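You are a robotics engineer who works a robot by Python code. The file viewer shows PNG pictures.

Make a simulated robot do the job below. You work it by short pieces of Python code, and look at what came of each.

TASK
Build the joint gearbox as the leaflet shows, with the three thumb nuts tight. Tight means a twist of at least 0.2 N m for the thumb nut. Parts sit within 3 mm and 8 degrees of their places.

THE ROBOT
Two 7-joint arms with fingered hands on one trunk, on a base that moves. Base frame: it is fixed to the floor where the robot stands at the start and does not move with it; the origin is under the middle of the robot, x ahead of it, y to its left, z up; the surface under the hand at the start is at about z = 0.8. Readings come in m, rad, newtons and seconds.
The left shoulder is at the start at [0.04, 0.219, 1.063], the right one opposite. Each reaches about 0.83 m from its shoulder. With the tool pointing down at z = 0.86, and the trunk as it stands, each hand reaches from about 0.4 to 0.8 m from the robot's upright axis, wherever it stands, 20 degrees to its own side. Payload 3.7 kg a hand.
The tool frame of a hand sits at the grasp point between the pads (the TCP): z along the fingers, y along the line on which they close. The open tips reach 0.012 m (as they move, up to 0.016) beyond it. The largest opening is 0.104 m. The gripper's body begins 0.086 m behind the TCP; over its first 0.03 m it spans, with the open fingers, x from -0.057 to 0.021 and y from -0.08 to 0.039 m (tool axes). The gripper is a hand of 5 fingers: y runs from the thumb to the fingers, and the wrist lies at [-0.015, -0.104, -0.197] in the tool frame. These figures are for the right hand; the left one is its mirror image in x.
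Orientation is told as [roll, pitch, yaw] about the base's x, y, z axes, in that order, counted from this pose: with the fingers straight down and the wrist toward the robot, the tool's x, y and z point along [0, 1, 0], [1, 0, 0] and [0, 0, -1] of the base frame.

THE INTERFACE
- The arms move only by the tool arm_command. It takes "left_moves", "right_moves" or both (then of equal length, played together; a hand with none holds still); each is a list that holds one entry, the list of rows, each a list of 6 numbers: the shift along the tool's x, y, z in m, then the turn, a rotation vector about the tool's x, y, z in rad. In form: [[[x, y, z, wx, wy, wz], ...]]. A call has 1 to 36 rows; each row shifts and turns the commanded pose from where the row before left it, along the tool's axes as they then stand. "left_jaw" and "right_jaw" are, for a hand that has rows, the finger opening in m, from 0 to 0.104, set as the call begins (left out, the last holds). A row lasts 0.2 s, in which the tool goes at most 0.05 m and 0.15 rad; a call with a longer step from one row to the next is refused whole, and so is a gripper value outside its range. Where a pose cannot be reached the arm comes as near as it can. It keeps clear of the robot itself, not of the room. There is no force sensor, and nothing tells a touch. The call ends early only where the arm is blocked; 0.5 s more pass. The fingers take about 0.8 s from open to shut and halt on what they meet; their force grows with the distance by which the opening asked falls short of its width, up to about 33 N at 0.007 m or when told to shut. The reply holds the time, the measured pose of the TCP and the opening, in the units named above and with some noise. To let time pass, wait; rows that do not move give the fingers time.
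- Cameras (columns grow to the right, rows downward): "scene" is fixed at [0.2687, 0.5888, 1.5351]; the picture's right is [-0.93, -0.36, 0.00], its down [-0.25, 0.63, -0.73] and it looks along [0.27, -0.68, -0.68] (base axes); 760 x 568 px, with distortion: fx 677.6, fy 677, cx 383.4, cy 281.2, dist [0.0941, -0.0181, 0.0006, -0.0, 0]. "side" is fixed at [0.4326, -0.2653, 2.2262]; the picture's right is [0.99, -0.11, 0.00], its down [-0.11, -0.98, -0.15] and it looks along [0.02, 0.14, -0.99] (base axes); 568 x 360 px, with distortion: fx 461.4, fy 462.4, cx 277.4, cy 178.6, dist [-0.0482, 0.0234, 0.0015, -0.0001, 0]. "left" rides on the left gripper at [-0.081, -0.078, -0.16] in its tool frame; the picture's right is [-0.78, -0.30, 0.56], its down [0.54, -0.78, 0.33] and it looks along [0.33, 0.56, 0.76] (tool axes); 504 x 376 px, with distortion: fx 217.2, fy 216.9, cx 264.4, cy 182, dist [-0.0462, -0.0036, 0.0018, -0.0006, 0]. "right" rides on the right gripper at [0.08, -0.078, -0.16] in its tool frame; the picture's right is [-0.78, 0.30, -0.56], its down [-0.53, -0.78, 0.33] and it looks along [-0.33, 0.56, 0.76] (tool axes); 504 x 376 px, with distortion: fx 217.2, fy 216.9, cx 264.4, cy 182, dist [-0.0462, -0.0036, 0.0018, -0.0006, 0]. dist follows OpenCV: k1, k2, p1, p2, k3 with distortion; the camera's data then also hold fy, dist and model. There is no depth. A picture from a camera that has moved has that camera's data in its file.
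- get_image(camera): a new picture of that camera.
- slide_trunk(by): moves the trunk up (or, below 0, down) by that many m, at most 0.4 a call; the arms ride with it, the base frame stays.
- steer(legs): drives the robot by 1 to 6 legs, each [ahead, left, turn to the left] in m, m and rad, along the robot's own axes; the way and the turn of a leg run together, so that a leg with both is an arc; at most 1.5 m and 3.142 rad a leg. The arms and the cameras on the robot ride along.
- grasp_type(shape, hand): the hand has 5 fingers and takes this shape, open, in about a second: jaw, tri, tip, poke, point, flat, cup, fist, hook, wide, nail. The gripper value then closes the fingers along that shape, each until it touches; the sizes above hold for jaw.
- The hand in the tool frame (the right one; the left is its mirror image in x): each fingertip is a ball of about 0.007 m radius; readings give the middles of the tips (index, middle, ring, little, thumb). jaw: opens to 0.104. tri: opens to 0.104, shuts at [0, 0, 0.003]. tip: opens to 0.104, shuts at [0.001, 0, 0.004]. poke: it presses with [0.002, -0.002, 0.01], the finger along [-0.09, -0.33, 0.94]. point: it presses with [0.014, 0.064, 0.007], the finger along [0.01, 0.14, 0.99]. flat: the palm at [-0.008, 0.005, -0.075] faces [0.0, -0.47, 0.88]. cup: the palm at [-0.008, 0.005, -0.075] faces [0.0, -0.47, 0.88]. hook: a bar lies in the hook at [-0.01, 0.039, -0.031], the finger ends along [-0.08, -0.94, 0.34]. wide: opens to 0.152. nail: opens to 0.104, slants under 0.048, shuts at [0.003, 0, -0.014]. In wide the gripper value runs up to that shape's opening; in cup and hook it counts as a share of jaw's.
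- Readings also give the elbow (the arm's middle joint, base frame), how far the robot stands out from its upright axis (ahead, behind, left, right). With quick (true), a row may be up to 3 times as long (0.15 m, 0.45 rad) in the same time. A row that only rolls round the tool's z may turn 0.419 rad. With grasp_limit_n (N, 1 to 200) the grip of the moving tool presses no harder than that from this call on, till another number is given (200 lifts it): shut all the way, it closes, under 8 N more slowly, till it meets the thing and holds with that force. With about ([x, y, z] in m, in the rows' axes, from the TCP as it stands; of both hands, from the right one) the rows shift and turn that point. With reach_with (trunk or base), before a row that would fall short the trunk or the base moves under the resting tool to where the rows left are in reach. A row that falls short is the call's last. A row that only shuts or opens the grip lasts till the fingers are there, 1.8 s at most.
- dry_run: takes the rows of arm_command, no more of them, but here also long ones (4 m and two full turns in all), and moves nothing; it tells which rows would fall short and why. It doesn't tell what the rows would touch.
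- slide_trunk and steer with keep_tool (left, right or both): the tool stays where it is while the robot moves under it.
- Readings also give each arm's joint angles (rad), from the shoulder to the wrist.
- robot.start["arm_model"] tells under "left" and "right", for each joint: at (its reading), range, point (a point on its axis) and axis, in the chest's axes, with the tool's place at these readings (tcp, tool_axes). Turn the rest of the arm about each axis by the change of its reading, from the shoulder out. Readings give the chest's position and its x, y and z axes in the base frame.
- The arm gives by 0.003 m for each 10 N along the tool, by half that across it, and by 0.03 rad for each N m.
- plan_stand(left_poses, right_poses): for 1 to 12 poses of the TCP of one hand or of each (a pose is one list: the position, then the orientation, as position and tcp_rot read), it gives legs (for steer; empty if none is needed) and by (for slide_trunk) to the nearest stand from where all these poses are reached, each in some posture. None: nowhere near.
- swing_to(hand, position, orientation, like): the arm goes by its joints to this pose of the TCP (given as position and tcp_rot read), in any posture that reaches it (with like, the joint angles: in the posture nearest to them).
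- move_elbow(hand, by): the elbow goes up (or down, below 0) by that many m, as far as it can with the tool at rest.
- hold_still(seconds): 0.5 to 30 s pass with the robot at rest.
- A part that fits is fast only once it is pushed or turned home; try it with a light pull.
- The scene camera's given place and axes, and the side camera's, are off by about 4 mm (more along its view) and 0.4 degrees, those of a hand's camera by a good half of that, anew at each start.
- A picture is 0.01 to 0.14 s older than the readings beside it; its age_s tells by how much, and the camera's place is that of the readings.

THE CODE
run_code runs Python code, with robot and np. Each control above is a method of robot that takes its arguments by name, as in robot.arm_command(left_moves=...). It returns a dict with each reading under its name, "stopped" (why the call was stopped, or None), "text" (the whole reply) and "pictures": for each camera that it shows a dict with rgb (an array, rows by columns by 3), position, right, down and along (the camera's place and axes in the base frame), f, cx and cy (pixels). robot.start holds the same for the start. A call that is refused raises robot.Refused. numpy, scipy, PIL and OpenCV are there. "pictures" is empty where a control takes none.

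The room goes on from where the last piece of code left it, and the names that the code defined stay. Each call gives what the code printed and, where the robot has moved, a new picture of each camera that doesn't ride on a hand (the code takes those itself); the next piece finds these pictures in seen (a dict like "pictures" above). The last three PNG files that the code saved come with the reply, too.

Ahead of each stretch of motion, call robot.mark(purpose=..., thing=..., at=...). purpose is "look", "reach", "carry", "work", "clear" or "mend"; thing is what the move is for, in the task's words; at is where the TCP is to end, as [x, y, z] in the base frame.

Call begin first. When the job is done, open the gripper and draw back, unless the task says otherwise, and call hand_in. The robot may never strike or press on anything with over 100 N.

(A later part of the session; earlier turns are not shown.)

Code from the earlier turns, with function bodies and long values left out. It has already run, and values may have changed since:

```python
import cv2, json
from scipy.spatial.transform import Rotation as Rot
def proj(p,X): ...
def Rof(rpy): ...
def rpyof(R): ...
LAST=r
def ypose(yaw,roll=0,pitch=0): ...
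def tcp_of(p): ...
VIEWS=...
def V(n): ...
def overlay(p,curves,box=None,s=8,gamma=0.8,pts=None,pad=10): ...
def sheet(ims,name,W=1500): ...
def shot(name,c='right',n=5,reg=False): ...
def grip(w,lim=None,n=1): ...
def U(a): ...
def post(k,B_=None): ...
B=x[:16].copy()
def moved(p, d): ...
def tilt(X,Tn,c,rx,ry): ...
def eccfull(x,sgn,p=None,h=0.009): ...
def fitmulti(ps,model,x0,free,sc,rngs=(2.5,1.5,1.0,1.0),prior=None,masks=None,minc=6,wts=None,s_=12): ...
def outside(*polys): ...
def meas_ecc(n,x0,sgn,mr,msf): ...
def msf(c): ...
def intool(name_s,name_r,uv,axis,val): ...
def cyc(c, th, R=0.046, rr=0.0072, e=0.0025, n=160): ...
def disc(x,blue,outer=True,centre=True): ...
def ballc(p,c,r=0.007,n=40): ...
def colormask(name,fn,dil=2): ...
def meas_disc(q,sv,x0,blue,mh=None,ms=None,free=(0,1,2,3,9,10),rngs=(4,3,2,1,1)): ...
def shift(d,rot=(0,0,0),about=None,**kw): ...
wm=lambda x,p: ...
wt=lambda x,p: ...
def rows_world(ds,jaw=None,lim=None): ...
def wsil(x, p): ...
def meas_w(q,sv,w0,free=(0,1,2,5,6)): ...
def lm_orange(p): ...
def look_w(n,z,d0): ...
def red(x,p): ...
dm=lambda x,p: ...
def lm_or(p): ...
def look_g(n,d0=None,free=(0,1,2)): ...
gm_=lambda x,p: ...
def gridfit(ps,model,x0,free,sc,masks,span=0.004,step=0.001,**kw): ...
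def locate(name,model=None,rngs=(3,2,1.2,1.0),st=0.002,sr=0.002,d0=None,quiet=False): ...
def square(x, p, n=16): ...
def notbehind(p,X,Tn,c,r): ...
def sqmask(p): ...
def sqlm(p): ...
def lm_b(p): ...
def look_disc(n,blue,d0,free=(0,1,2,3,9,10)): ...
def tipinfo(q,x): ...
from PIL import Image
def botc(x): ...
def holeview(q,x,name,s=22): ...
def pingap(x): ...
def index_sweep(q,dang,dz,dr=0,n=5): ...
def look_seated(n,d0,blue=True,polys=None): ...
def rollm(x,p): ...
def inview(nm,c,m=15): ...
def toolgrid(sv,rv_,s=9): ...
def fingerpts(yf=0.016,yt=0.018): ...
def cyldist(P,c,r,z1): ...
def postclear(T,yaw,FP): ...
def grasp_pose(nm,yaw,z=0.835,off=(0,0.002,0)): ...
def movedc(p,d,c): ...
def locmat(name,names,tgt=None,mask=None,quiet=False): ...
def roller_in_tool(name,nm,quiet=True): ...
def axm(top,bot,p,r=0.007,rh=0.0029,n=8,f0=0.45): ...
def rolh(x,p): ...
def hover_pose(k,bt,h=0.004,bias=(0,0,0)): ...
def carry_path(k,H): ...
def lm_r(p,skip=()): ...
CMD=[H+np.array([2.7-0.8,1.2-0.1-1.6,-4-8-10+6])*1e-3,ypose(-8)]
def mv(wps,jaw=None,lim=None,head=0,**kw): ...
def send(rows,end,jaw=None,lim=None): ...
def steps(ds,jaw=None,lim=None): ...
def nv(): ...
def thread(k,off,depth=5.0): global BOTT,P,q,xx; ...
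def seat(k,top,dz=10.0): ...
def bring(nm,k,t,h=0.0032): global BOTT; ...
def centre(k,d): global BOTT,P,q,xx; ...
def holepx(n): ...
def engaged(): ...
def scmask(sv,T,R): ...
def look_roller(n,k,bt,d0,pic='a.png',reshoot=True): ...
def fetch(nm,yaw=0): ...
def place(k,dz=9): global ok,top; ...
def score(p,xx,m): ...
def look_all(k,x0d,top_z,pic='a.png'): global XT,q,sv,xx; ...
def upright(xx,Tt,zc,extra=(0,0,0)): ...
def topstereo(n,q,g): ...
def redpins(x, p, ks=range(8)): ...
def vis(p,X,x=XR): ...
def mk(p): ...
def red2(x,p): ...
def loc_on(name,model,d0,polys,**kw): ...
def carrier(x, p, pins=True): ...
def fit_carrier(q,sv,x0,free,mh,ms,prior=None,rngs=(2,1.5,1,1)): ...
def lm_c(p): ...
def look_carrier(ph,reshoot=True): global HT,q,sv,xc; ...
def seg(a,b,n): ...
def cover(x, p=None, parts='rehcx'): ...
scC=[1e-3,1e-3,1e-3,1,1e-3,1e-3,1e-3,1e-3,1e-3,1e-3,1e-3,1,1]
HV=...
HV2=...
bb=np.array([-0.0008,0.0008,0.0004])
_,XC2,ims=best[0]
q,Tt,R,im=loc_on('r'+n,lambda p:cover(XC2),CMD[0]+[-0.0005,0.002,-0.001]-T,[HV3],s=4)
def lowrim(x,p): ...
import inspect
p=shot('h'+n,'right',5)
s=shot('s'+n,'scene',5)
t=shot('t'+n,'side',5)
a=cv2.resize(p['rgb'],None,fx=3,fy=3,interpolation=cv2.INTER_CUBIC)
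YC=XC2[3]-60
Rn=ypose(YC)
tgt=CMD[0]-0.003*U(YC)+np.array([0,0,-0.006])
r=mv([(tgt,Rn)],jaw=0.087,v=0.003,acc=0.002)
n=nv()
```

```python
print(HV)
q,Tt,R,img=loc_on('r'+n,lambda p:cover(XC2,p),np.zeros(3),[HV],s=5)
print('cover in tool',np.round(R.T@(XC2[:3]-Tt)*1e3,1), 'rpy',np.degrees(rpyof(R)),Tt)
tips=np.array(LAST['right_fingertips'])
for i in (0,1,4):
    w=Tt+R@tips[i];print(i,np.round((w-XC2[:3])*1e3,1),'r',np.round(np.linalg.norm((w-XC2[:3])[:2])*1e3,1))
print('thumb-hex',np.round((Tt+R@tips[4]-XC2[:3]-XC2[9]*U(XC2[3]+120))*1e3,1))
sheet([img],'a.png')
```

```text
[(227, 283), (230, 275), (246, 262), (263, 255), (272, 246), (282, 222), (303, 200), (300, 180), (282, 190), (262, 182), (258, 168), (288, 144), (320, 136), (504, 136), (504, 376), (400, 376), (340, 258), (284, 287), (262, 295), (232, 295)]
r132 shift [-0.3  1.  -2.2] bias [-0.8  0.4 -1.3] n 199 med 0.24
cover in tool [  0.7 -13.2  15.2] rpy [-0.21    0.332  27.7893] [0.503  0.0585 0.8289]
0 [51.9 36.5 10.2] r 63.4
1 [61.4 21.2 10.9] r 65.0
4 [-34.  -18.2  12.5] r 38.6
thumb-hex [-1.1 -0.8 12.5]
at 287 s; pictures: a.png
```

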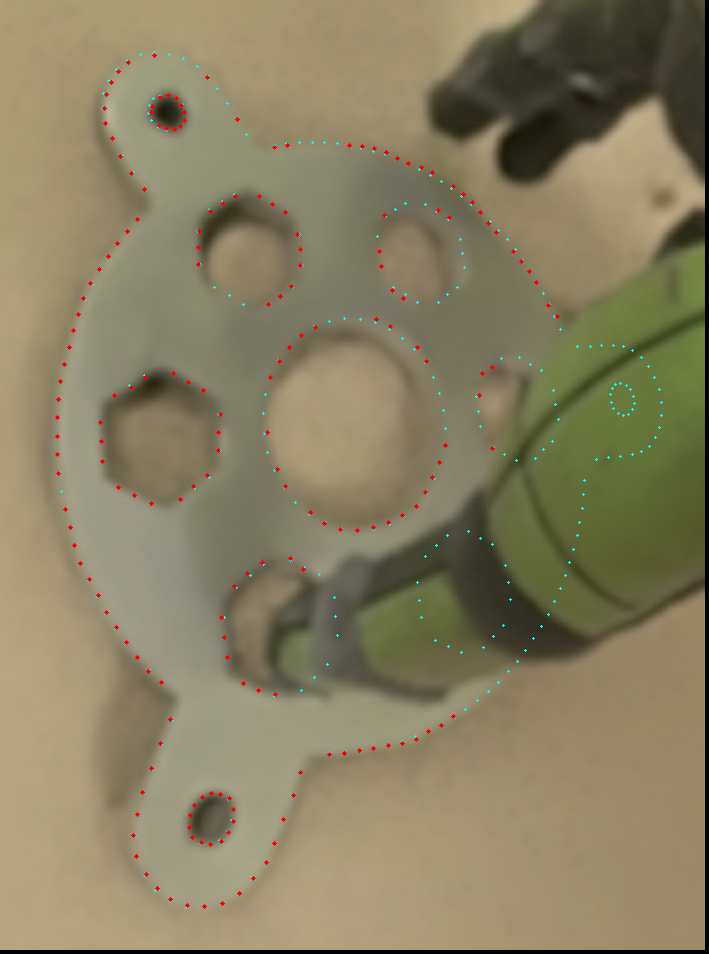

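```python
RC=ypose(YC)@Rot.from_rotvec([np.radians(-1.1),0,0]).as_matrix()
p1=CMD[0]+0.0009*U(YC)+np.array([0,0,-0.004]); p2=p1+np.array([0,0,-0.0125])
r=mv([(p1,RC),(p2,RC)],v=0.004,acc=0.004,vend=0.002,rnd=0.001)
print(r['right_fingertips'],r['right_gripper_width'])
n=nv();shot('r'+n,'right',5);shot('s'+n,'scene',5)
q,Tt,R,img=loc_on('r'+n,lambda p:cover(XC2,p),np.array([-0.0003,0.001,-0.001]),[HV],s=5)
def tiprep(Tt,R,X):
    print('cover in tool',np.round(R.T@(X[:3]-Tt)*1e3,1), 'rpy',np.round(np.degrees(rpyof(R)),2),np.round(Tt,4))
    tips=np.array(LAST['right_fingertips'])
    for i in (0,1,4):
        w=Tt+R@tips[i];print(i,np.round((w-X[:3])*1e3,1),'r',np.round(np.linalg.norm((w-X[:3])[:2])*1e3,1))
tiprep(Tt,R,XC2)
s=V('s'+n);u=proj(s,XC2[None,:3])[0].astype(int)
sheet([img,overlay(s,[cover(XC2)[0][::50]],box=(u[0]-70,u[1]-60,u[0]+65,u[1]+55),s=8)],'a.png',W=1950)
```

```text
t 288.2 5 rows [0.5055 0.059  0.8186] rpy [-0.33 -1.07 27.75] err mm [0.8 0.6 4.9] w 0.0864 stopped None j [1.81, 0.66, -2.025, 2.086, -2.26, 0.986, -1.742]
[[0.0087, 0.0497, 0.0046], [-0.0089, 0.05, 0.0038], [-0.0253, -0.0076, -0.0561], [-0.0369, -0.0085, -0.0619], [0.0004, -0.0532, 0.0025]] 0.0864
r133 shift [-1.4  0.9 -2.2] bias [-0.6  1.5  2.7] n 179 med 0.22
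cover in tool [ -0.3 -14.9   2.3] rpy [-0.33 -1.07 27.75] [0.504  0.06   0.8164]
0 [53.1 38.  -1.1] r 65.3
1 [61.5 22.6 -0.2] r 65.5
4 [-34.2 -17.2  -0.9] r 38.3
at 288 s; pictures: scene, side, a.png
```

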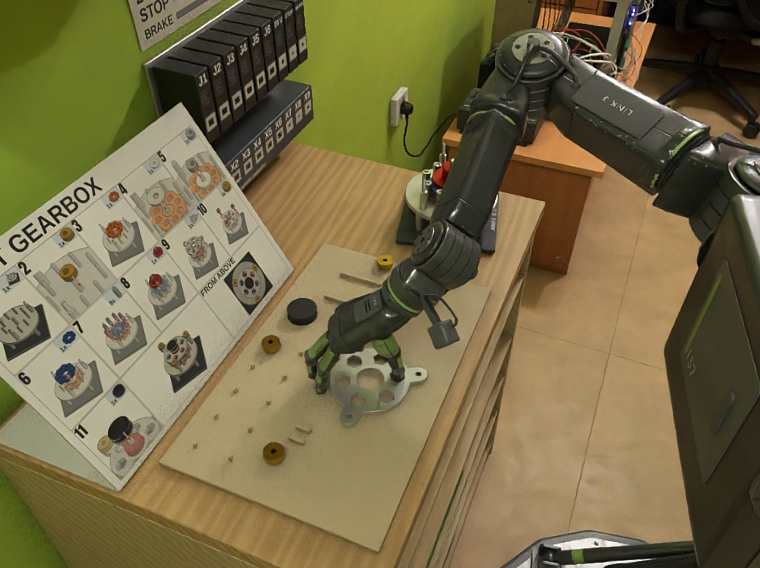

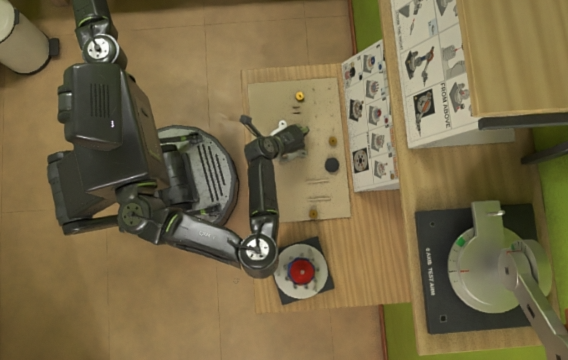

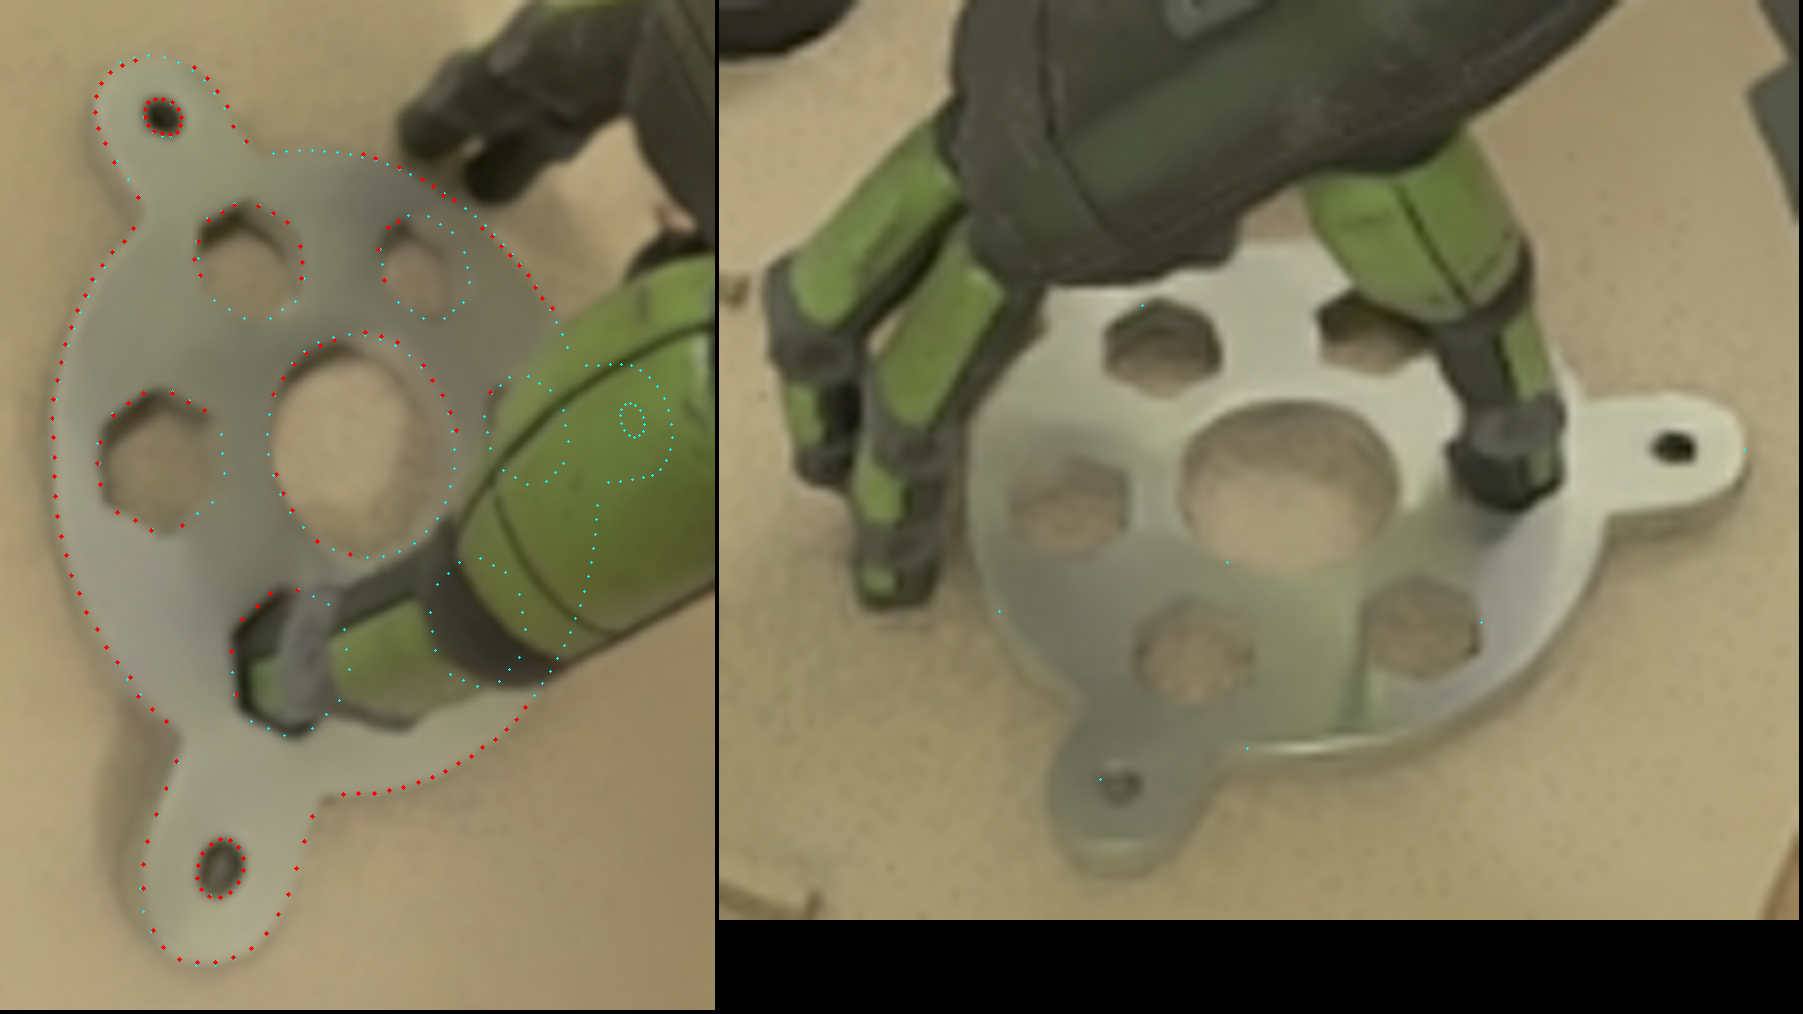

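```python
r=grip(0.072,14)
print(r['right_fingertips'],r['right_gripper_width'])
n=nv();shot('r'+n,'right',5);shot('s'+n,'scene',5)
q,Tt,R,img=loc_on('r'+n,lambda p:cover(XC2,p),np.array([-0.0003,0.001,-0.001]),[HV2],s=5)
tiprep(Tt,R,XC2)
s=V('s'+n);u=proj(s,XC2[None,:3])[0].astype(int)
sheet([img,overlay(s,[cover(XC2)[0][::3]],box=(u[0]-70,u[1]-60,u[0]+65,u[1]+55),s=8)],'a.png',W=1950)
```

```text
t 288.9 0 rows [0.5048 0.0592 0.8189] rpy [-0.31 -1.   27.79] err mm None w 0.0775 stopped None j [1.81, 0.66, -2.025, 2.087, -2.257, 0.986, -1.742]
[[0.0089, 0.0437, 0.0044], [-0.0089, 0.0474, 0.0039], [-0.0253, -0.0076, -0.0561], [-0.0369, -0.0085, -0.0619], [-0.001, -0.0508, 0.0025]] 0.0775
r134 shift [-1.1  1.2 -2.1] bias [-1.   1.9  3.1] n 162 med 0.28
cover in tool [ -0.8 -14.8   2.8] rpy [-0.31 -1.   27.79] [0.5036 0.0604 0.8168]
0 [47.2 35.8 -0.7] r 59.3
1 [58.8 21.8 -0. ] r 62.7
4 [-31.8 -17.   -0.4] r 36.0
at 289 s; pictures: scene, side, a.png
```

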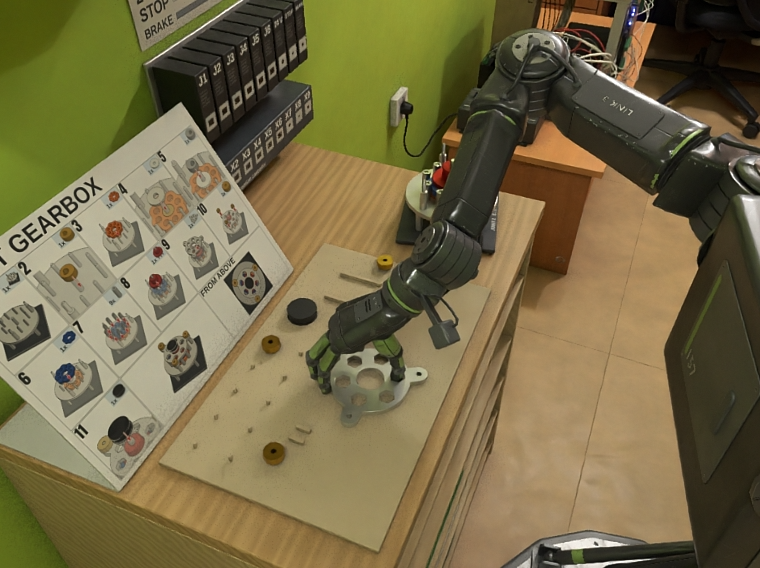

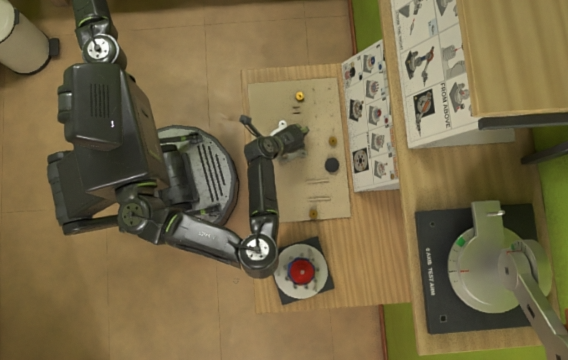

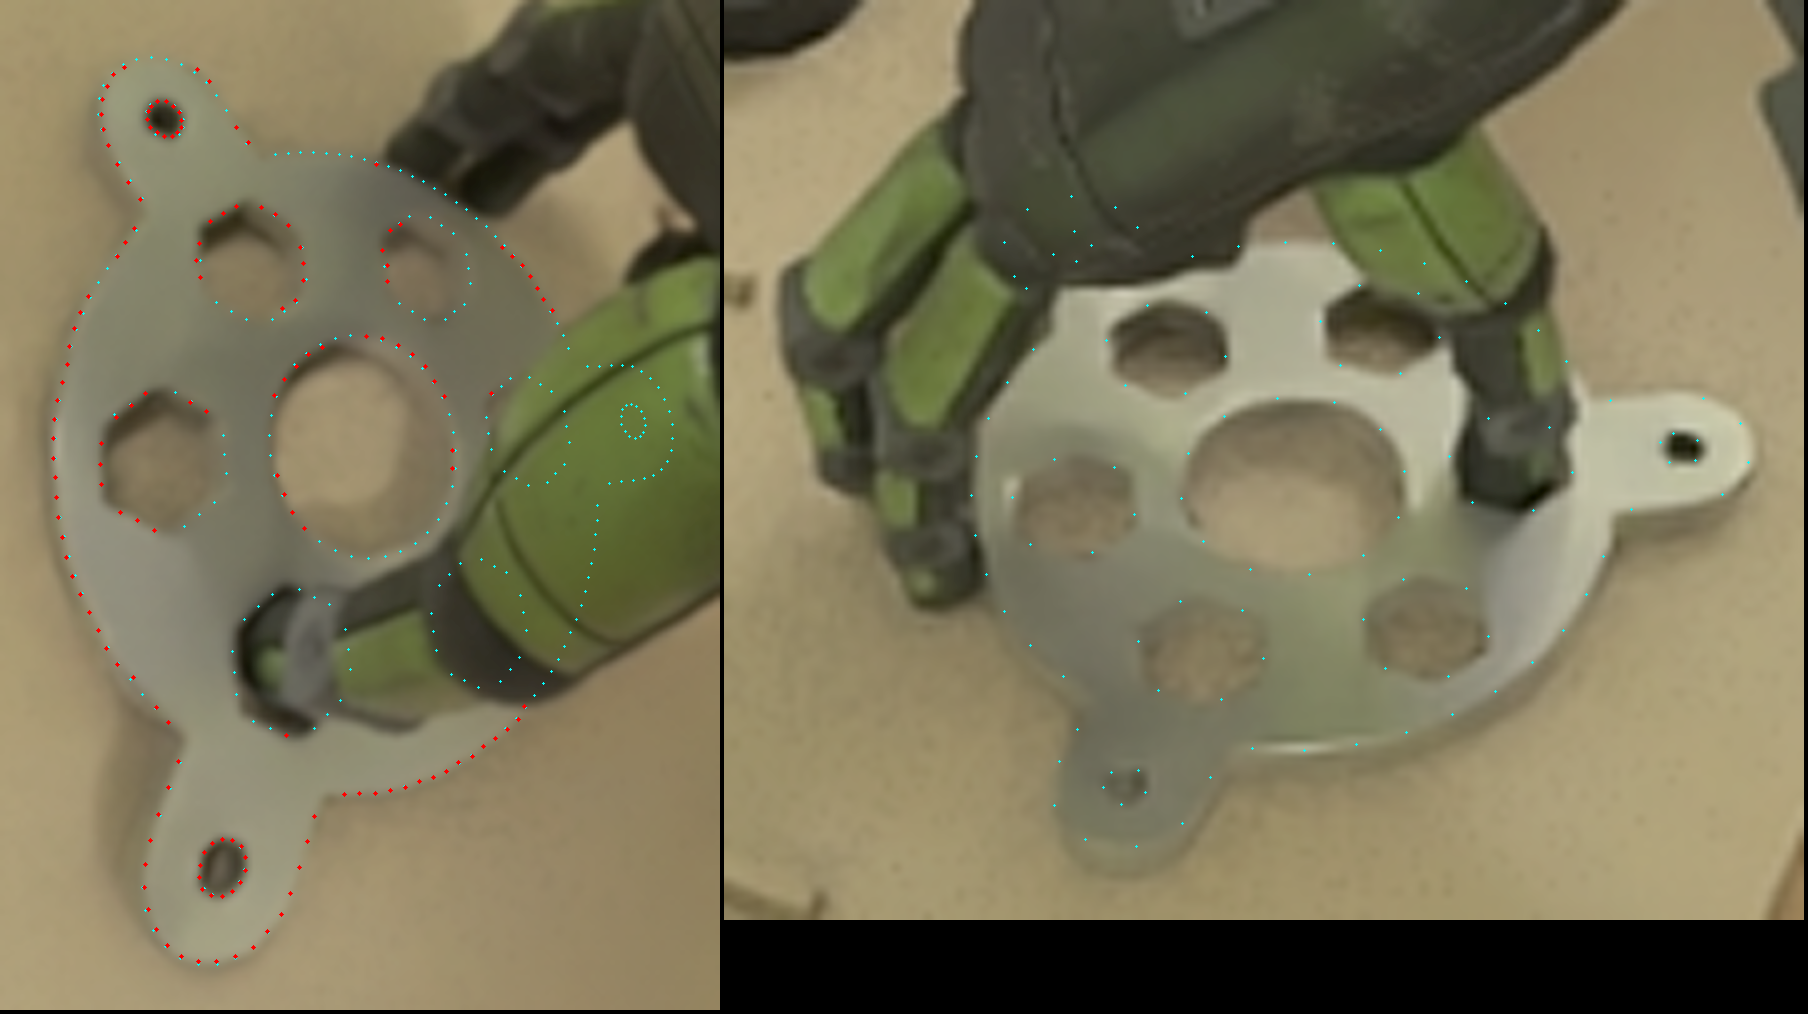

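```python
r=steps([(0,0,1.5),(0,0,1.2),(0,0,1),(0,0,1.3),(0,0,3),(0,0,5),(0,0,4)])
print(r['right_fingertips'],r['right_gripper_width'])
n=nv();shot('r'+n,'right',3);shot('s'+n,'scene',3)
p=V('r'+n);s=V('s'+n)
sheet([overlay(p,[cover(XC2)[0][::3]],box=(170,140,330,350),s=5),overlay(s,[cover(XC2)[0][::3]],box=(u[0]-70,u[1]-70,u[0]+65,u[1]+55),s=8)],'a.png',W=1950)
```

```text
t 290.6 7 rows [0.5044 0.0588 0.831 ] rpy [-0.22 -0.99 27.82] err mm [-0.3  0.4  0.2] w 0.0753 stopped None j [1.838, 0.667, -2.011, 2.098, -2.217, 0.998, -1.761]
[[0.0087, 0.0433, 0.004], [-0.0095, 0.0431, 0.0046], [-0.0245, -0.0035, -0.0658], [-0.0369, -0.0049, -0.0691], [-0.0005, -0.0472, 0.0031]] 0.0753
at 291 s; pictures: scene, side, a.png
```

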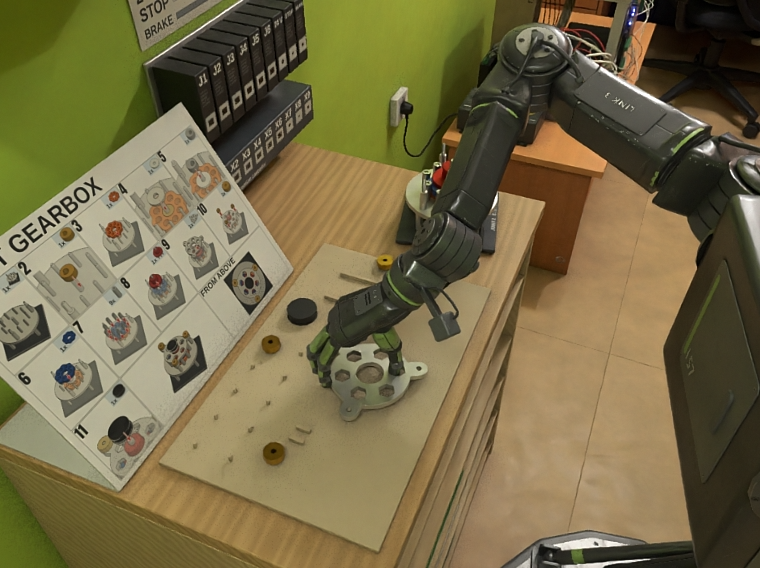

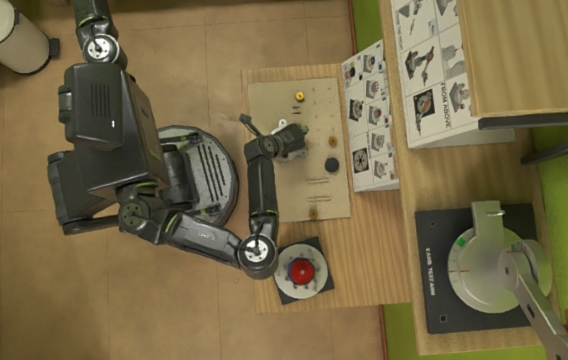

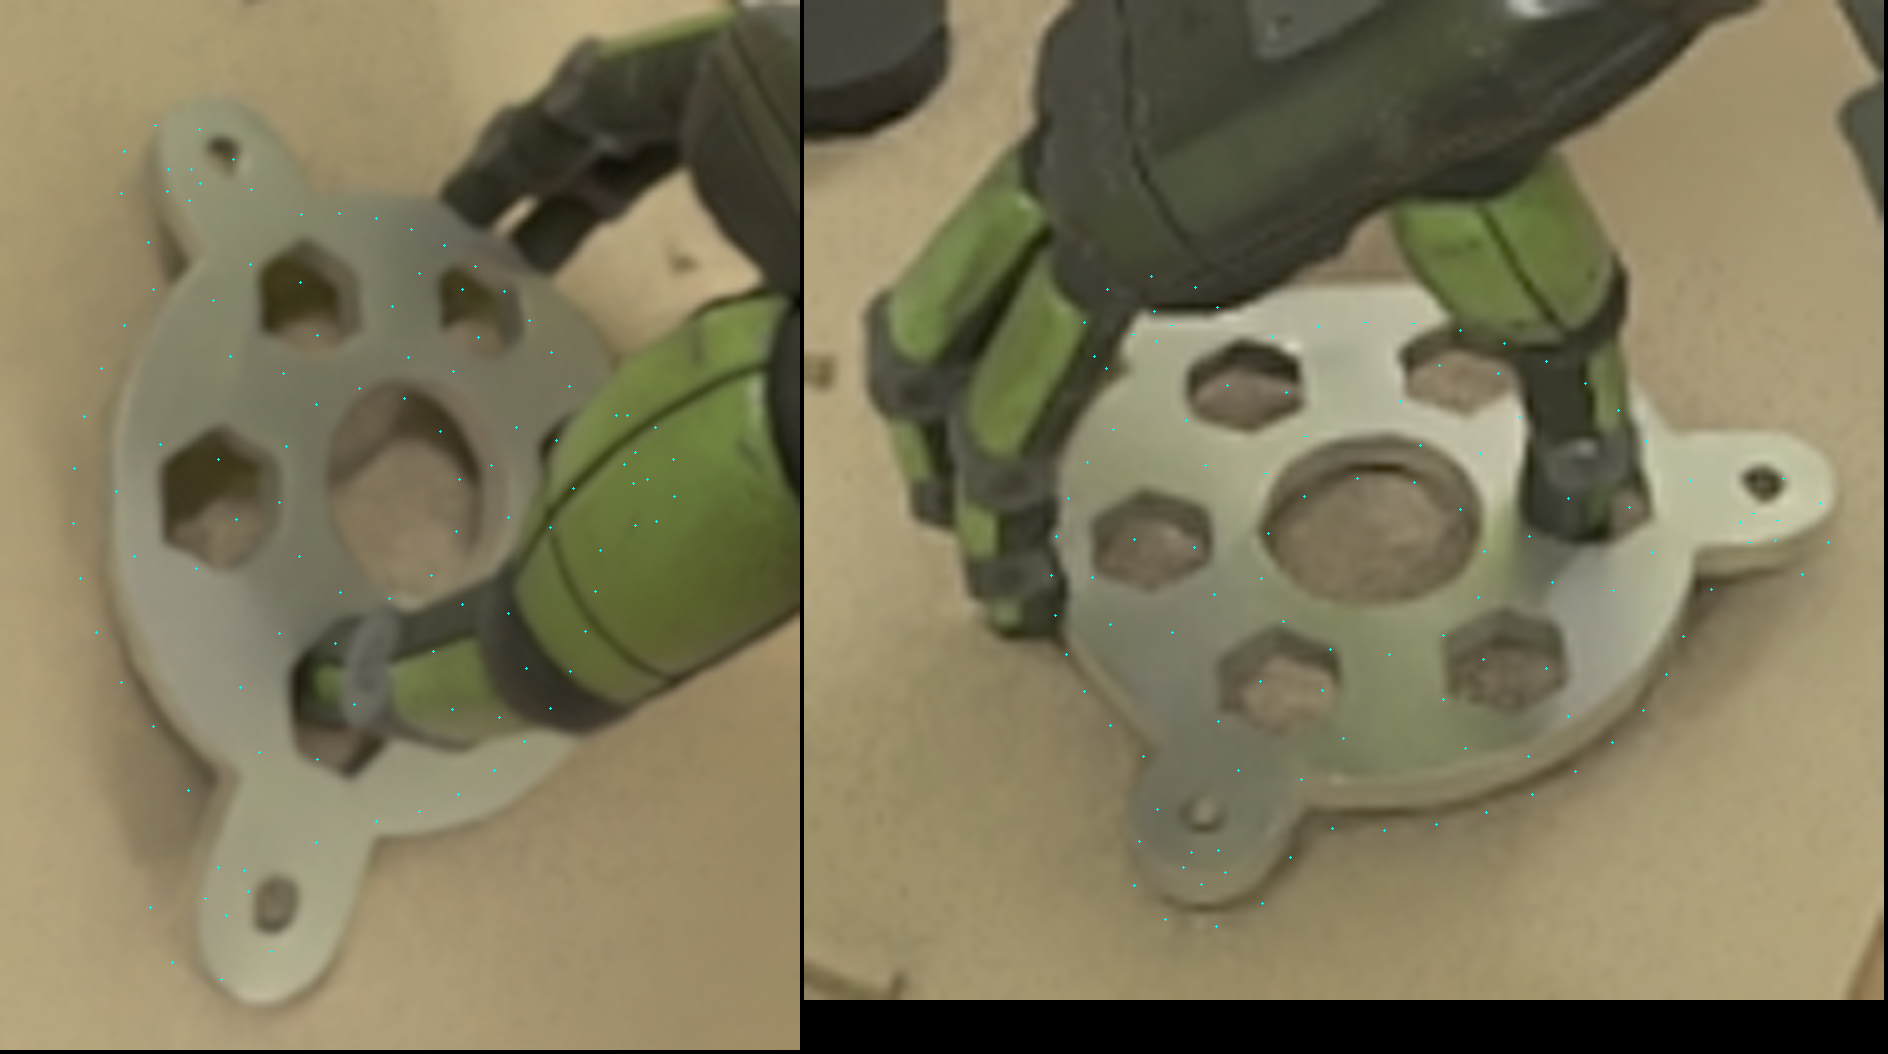

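```python
print(scC)
def fitcov(n,x0,usescene=True,s_=5,d=np.array([-0.0006,0.001,-0.002]),hm=None):
    T,R=tcp_of(VIEWS['r'+n][0]);p=movedc(V('r'+n),np.r_[d,0,0,0],T)
    x,med,ims=fitmulti([p],cover,x0,[0,1,2,3,11,12],scC,rngs=(4,3,2,1.2,1),masks=[outside(hm or HV2)],s_=s_)
    return x,med,ims,T+d,R
x0=XC2.copy();x0[2]+=0.010
x,med,ims,Tt,R=fitcov(n,x0)
print(np.round(x,4),med)
tiprep(Tt,R,x)
s=V('s'+n)
xs,meds,ims2=fitmulti([s],cover,x,[0,1,2,3],scC,rngs=(2,1.2,1),s_=8)
print(np.round(xs,4),meds)
sheet(ims+ims2,'a.png',W=1950)
```

```text
[0.001, 0.001, 0.001, 1, 0.001, 0.001, 0.001, 0.001, 0.001, 0.001, 0.001, 1, 1]
[ 0.4914  0.0521  0.8253 87.8528  0.0541  0.0663  0.0118  0.0035  0.019   0.0372  0.0101  1.5586  0.7124] 0.22570236493243861
cover in tool [ -1.  -14.6   3.5] rpy [-0.22 -0.99 27.82] [0.5038 0.0598 0.829 ]
0 [46.6 35.6  0.4] r 58.7
1 [55.  19.4 -0.1] r 58.3
4 [-29.1 -14.8  -0.2] r 32.6
[ 0.4914  0.0516  0.8244 87.7586  0.0541  0.0663  0.0118  0.0035  0.019   0.0372  0.0101  1.5586  0.7124] 0.17342814937361128
at 291 s; pictures: a.png
```

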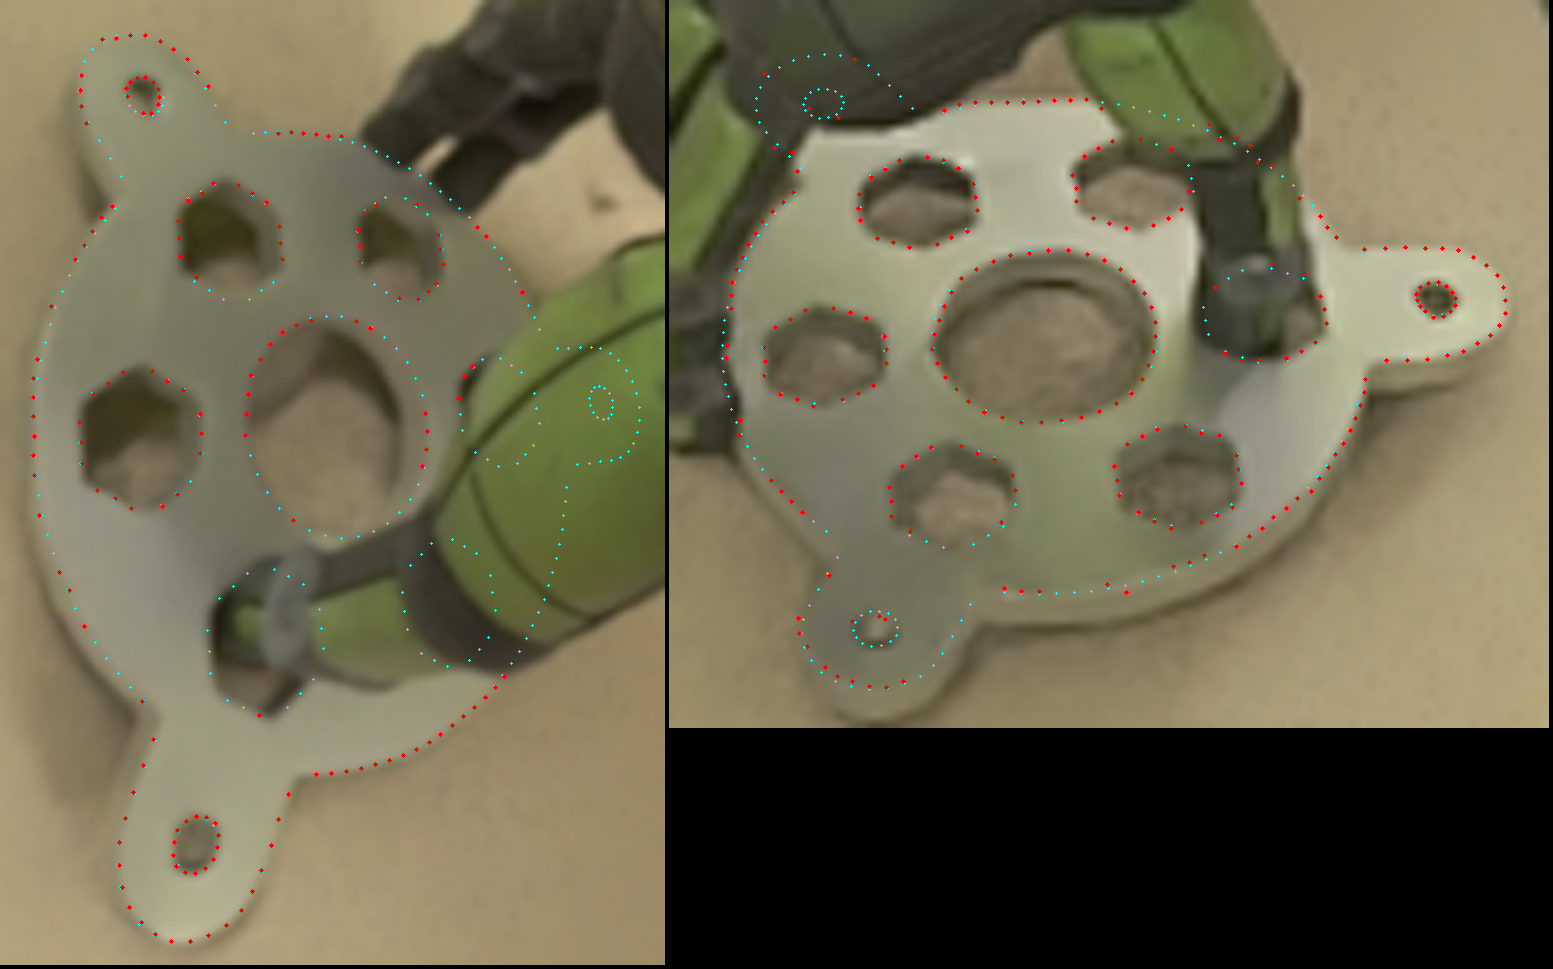

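```python
def intool(x,Tt,R):
    Rm=Rot.from_rotvec(np.radians([x[11],x[12],0])).as_matrix()@Rot.from_euler('z',x[3],degrees=True).as_matrix()
    return R.T@(x[:3]-Tt),R.T@Rm
c0,R0_=intool(x,Tt,R);print(np.round(c0*1e3,2),np.round(np.degrees(R0_[:2,2]),2),LAST['t'])
r=robot.hold_still(seconds=3);print(r['t'],r['right_fingertips'],r['right_gripper_width'])
n=nv();shot('r'+n,'right',3);shot('s'+n,'scene',3)
x2,med,ims,Tt2,R2=fitcov(n,x)
c1,R1_=intool(x2,Tt2,R2);print(np.round(c1*1e3,2),np.round(np.degrees(R1_[:2,2]),2),med)
a=VIEWS['r%d'%(int(n)-1)][0]['rgb'].astype(float);b=VIEWS['r'+n][0]['rgb'].astype(float)
dd=np.clip(128+(b-a)*4,0,255)[140:350,170:330]
sheet(ims+[cv2.resize(dd.astype(np.uint8),None,fx=4,fy=4)],'a.png',W=1950)
```

```text
[ -1.03 -14.58   3.46] [-1.93  0.89] 290.6
293.6 [[0.0087, 0.0433, 0.004], [-0.0095, 0.0438, 0.0033], [-0.0245, -0.0035, -0.0658], [-0.0369, -0.0049, -0.0691], [-0.0012, -0.0469, 0.0032]] 0.0738
[ -1.04 -14.17   3.34] [-2.45  0.95] 0.21514290519221835
at 294 s; pictures: scene, side, a.png
```

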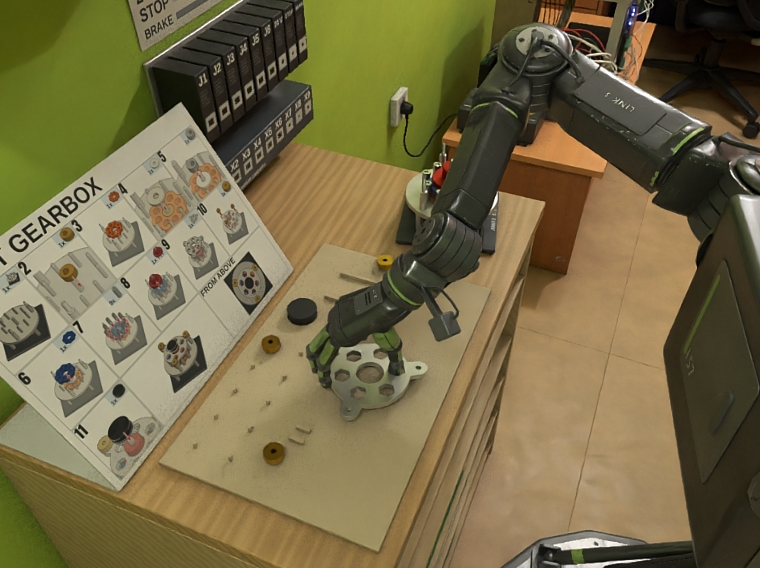

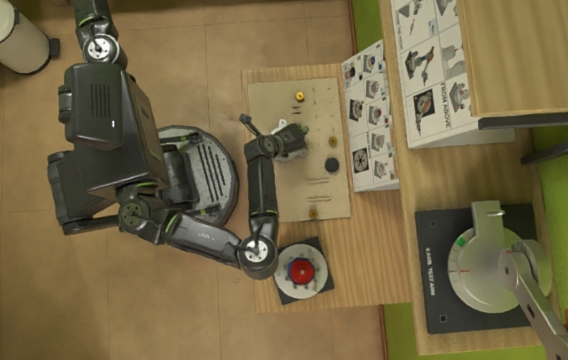

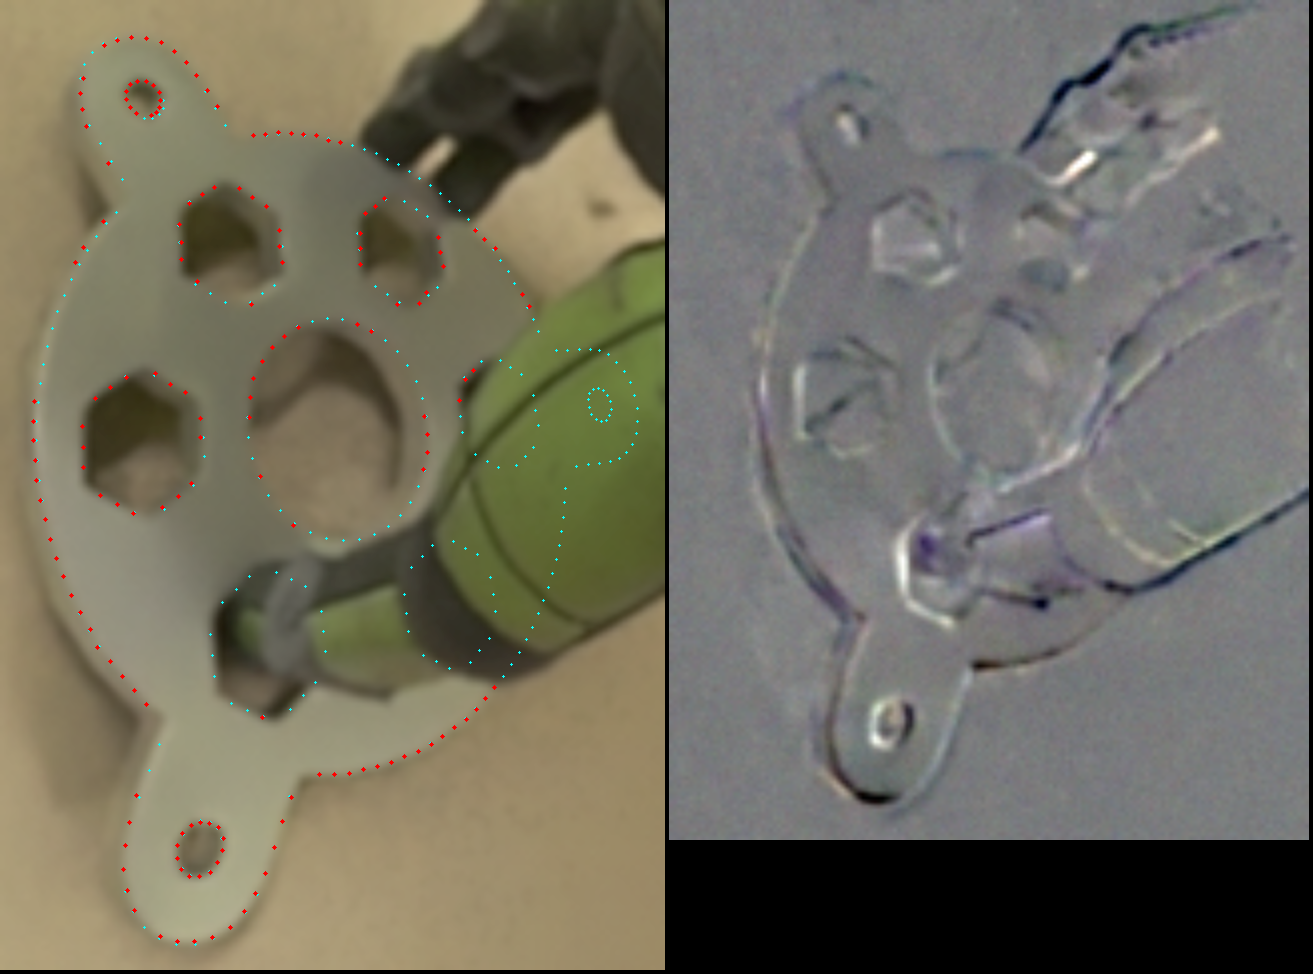

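```python
r=robot.hold_still(seconds=2);print(r['t'],r['right_fingertips'],r['right_gripper_width'])
n=nv();shot('r'+n,'right',3);shot('s'+n,'scene',3)
x3,med,ims,Tt3,R3=fitcov(n,x2)
c2,R2_=intool(x3,Tt3,R3);print(np.round(c2*1e3,2),np.round(np.degrees(R2_[:2,2]),2),med)
a=VIEWS['r%d'%(int(n)-1)][0]['rgb'].astype(float);b=VIEWS['r'+n][0]['rgb'].astype(float)
dd=np.clip(128+(b-a)*4,0,255)[140:350,170:330]
sheet(ims+[cv2.resize(dd.astype(np.uint8),None,fx=4,fy=4)],'a.png',W=1950)
```

```text
295.6 [[0.0087, 0.0433, 0.004], [-0.0095, 0.0438, 0.0033], [-0.0245, -0.0035, -0.0658], [-0.0369, -0.0049, -0.0691], [-0.0019, -0.0453, 0.0035]] 0.074
[ -1.6  -14.16   3.59] [-2.22  1.4 ] 0.21768524314482546
at 296 s; pictures: scene, side, a.png
```

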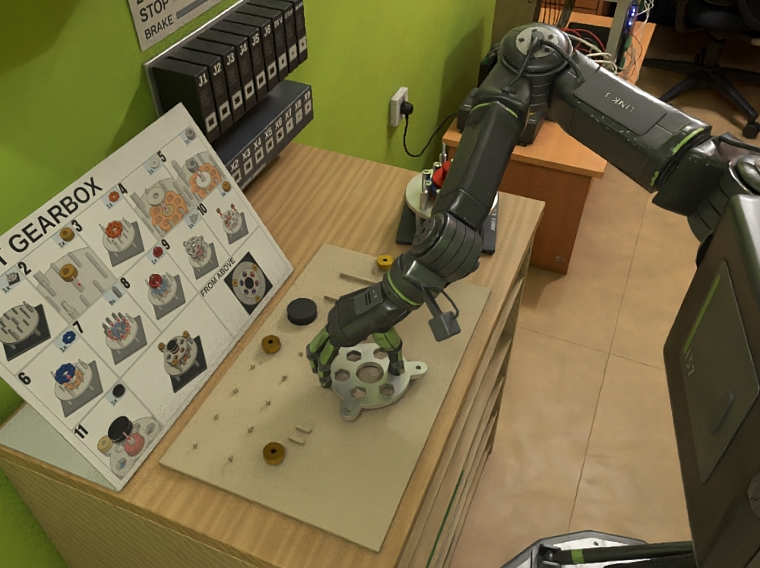

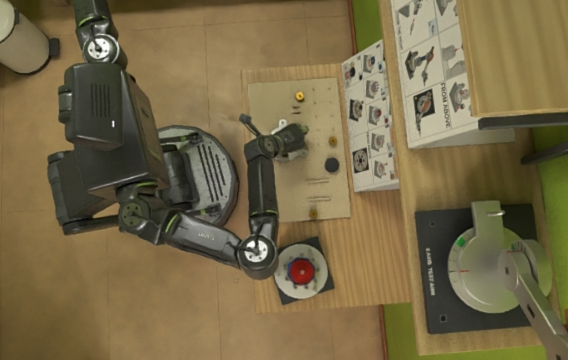

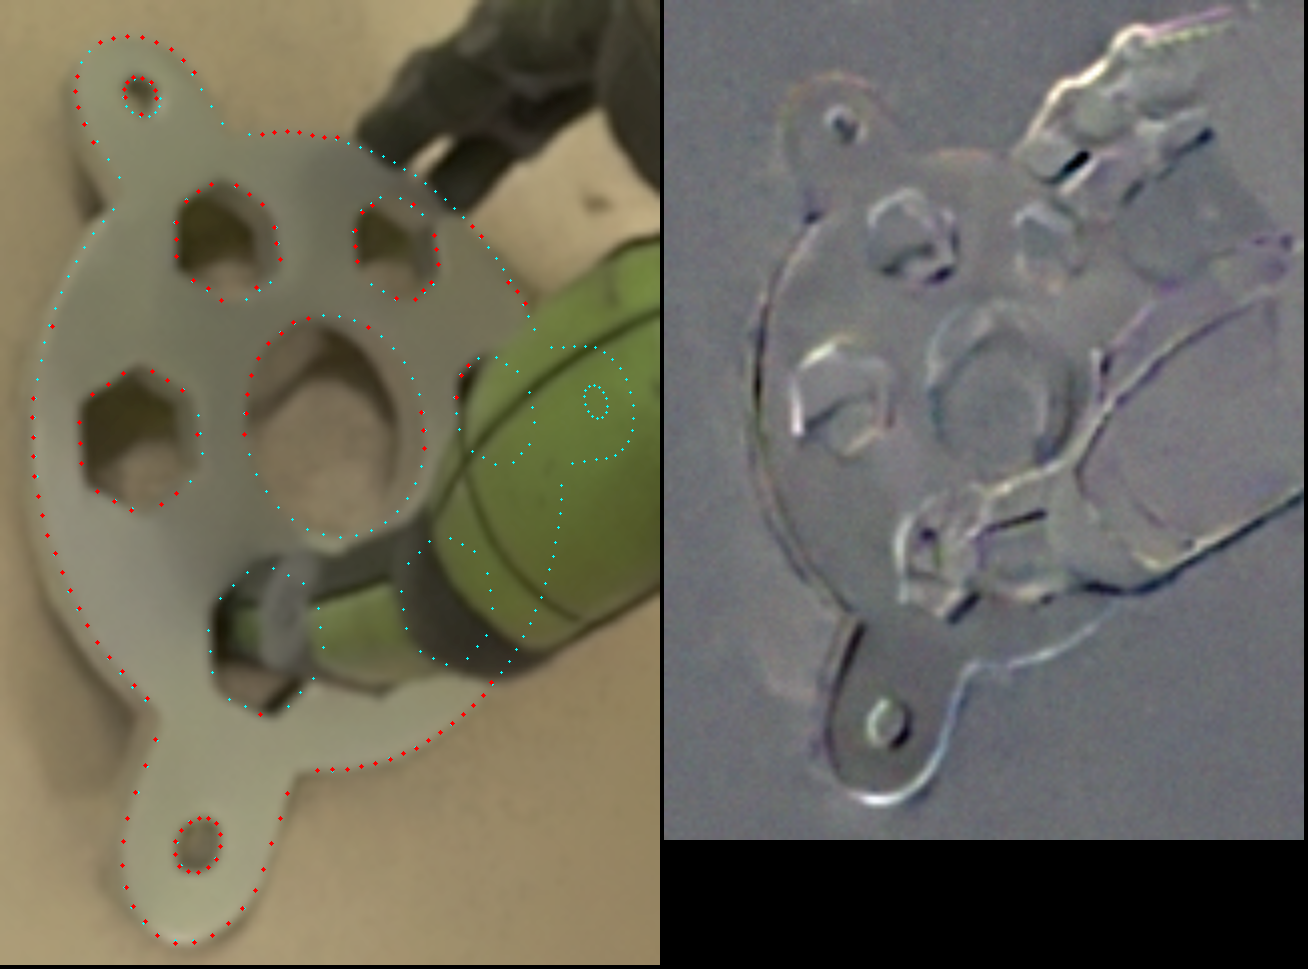

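```python
print(B,bb,post(1))
Rw=Rot.from_euler('z',B[3]+140,degrees=True).as_matrix()
RP=Rw@R2_.T
print(np.degrees(rpyof(RP)))
cC=np.array([B[0],B[1],B[2]+0.0563+0.005+0.008])
ph=cC-RP@c2-bb
Rmid=Rof(0.35*rpyof(CMD[1])+0.65*rpyof(RP))
w1=np.array([CMD[0][0],CMD[0][1]-0.03,CMD[0][2]+0.035]);w2=np.array([ph[0]-0.003,-0.15,ph[2]+0.016]);w3=ph+np.array([0,0,0.016])
robot.mark(purpose='carry',thing='cover',at=[float(v) for v in ph-np.array([0,0,0.026])])
r=mv([(w1,CMD[1]),(w2,Rmid),(w3,RP),(ph,RP)],v=0.035,w=0.1,acc=0.008,vend=0.004,rnd=0.04)
print(r['right_fingertips'],r['right_gripper_width'])
n=nv();shot('r'+n,'right',3);shot('s'+n,'scene',3)
p=V('r'+n);s=V('s'+n);xx=XC2.copy();xx[:3]=cC;xx[3]=B[3]+140
u=proj(s,cC[None])[0].astype(int)
sheet([overlay(p,[cover(xx)[0][::3]],box=(140,120,350,370),s=4),overlay(s,[cover(xx)[0][::3]],box=(u[0]-60,u[1]-50,u[0]+60,u[1]+70),s=8)],'a.png',W=1950)
```

```text
[  0.497   -0.337    0.8571 -78.3886   0.0781   0.046    0.0028   0.0294   0.066    0.0058   0.035    0.0028   0.0563   0.0048   0.0333   0.0024] [-0.0008  0.0008  0.0004] [ 0.5283 -0.279   0.8571]
[-2.2186 -1.3953  1.3522]
t 300.0 17 rows [ 0.5111 -0.3353  0.9307] rpy [-2.17 -1.32  1.25] err mm [-0.7  0.5  0.9] w 0.0739 stopped None j [2.278, 1.712, -1.977, 2.011, -1.859, 1.29, -2.683]
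[[0.0084, 0.0427, 0.0041], [-0.009, 0.0428, 0.0041], [-0.0247, -0.0075, -0.0549], [-0.0361, -0.0084, -0.0618], [0.0004, -0.0438, 0.0032]] 0.0739
at 300 s; pictures: scene, side, a.png
```

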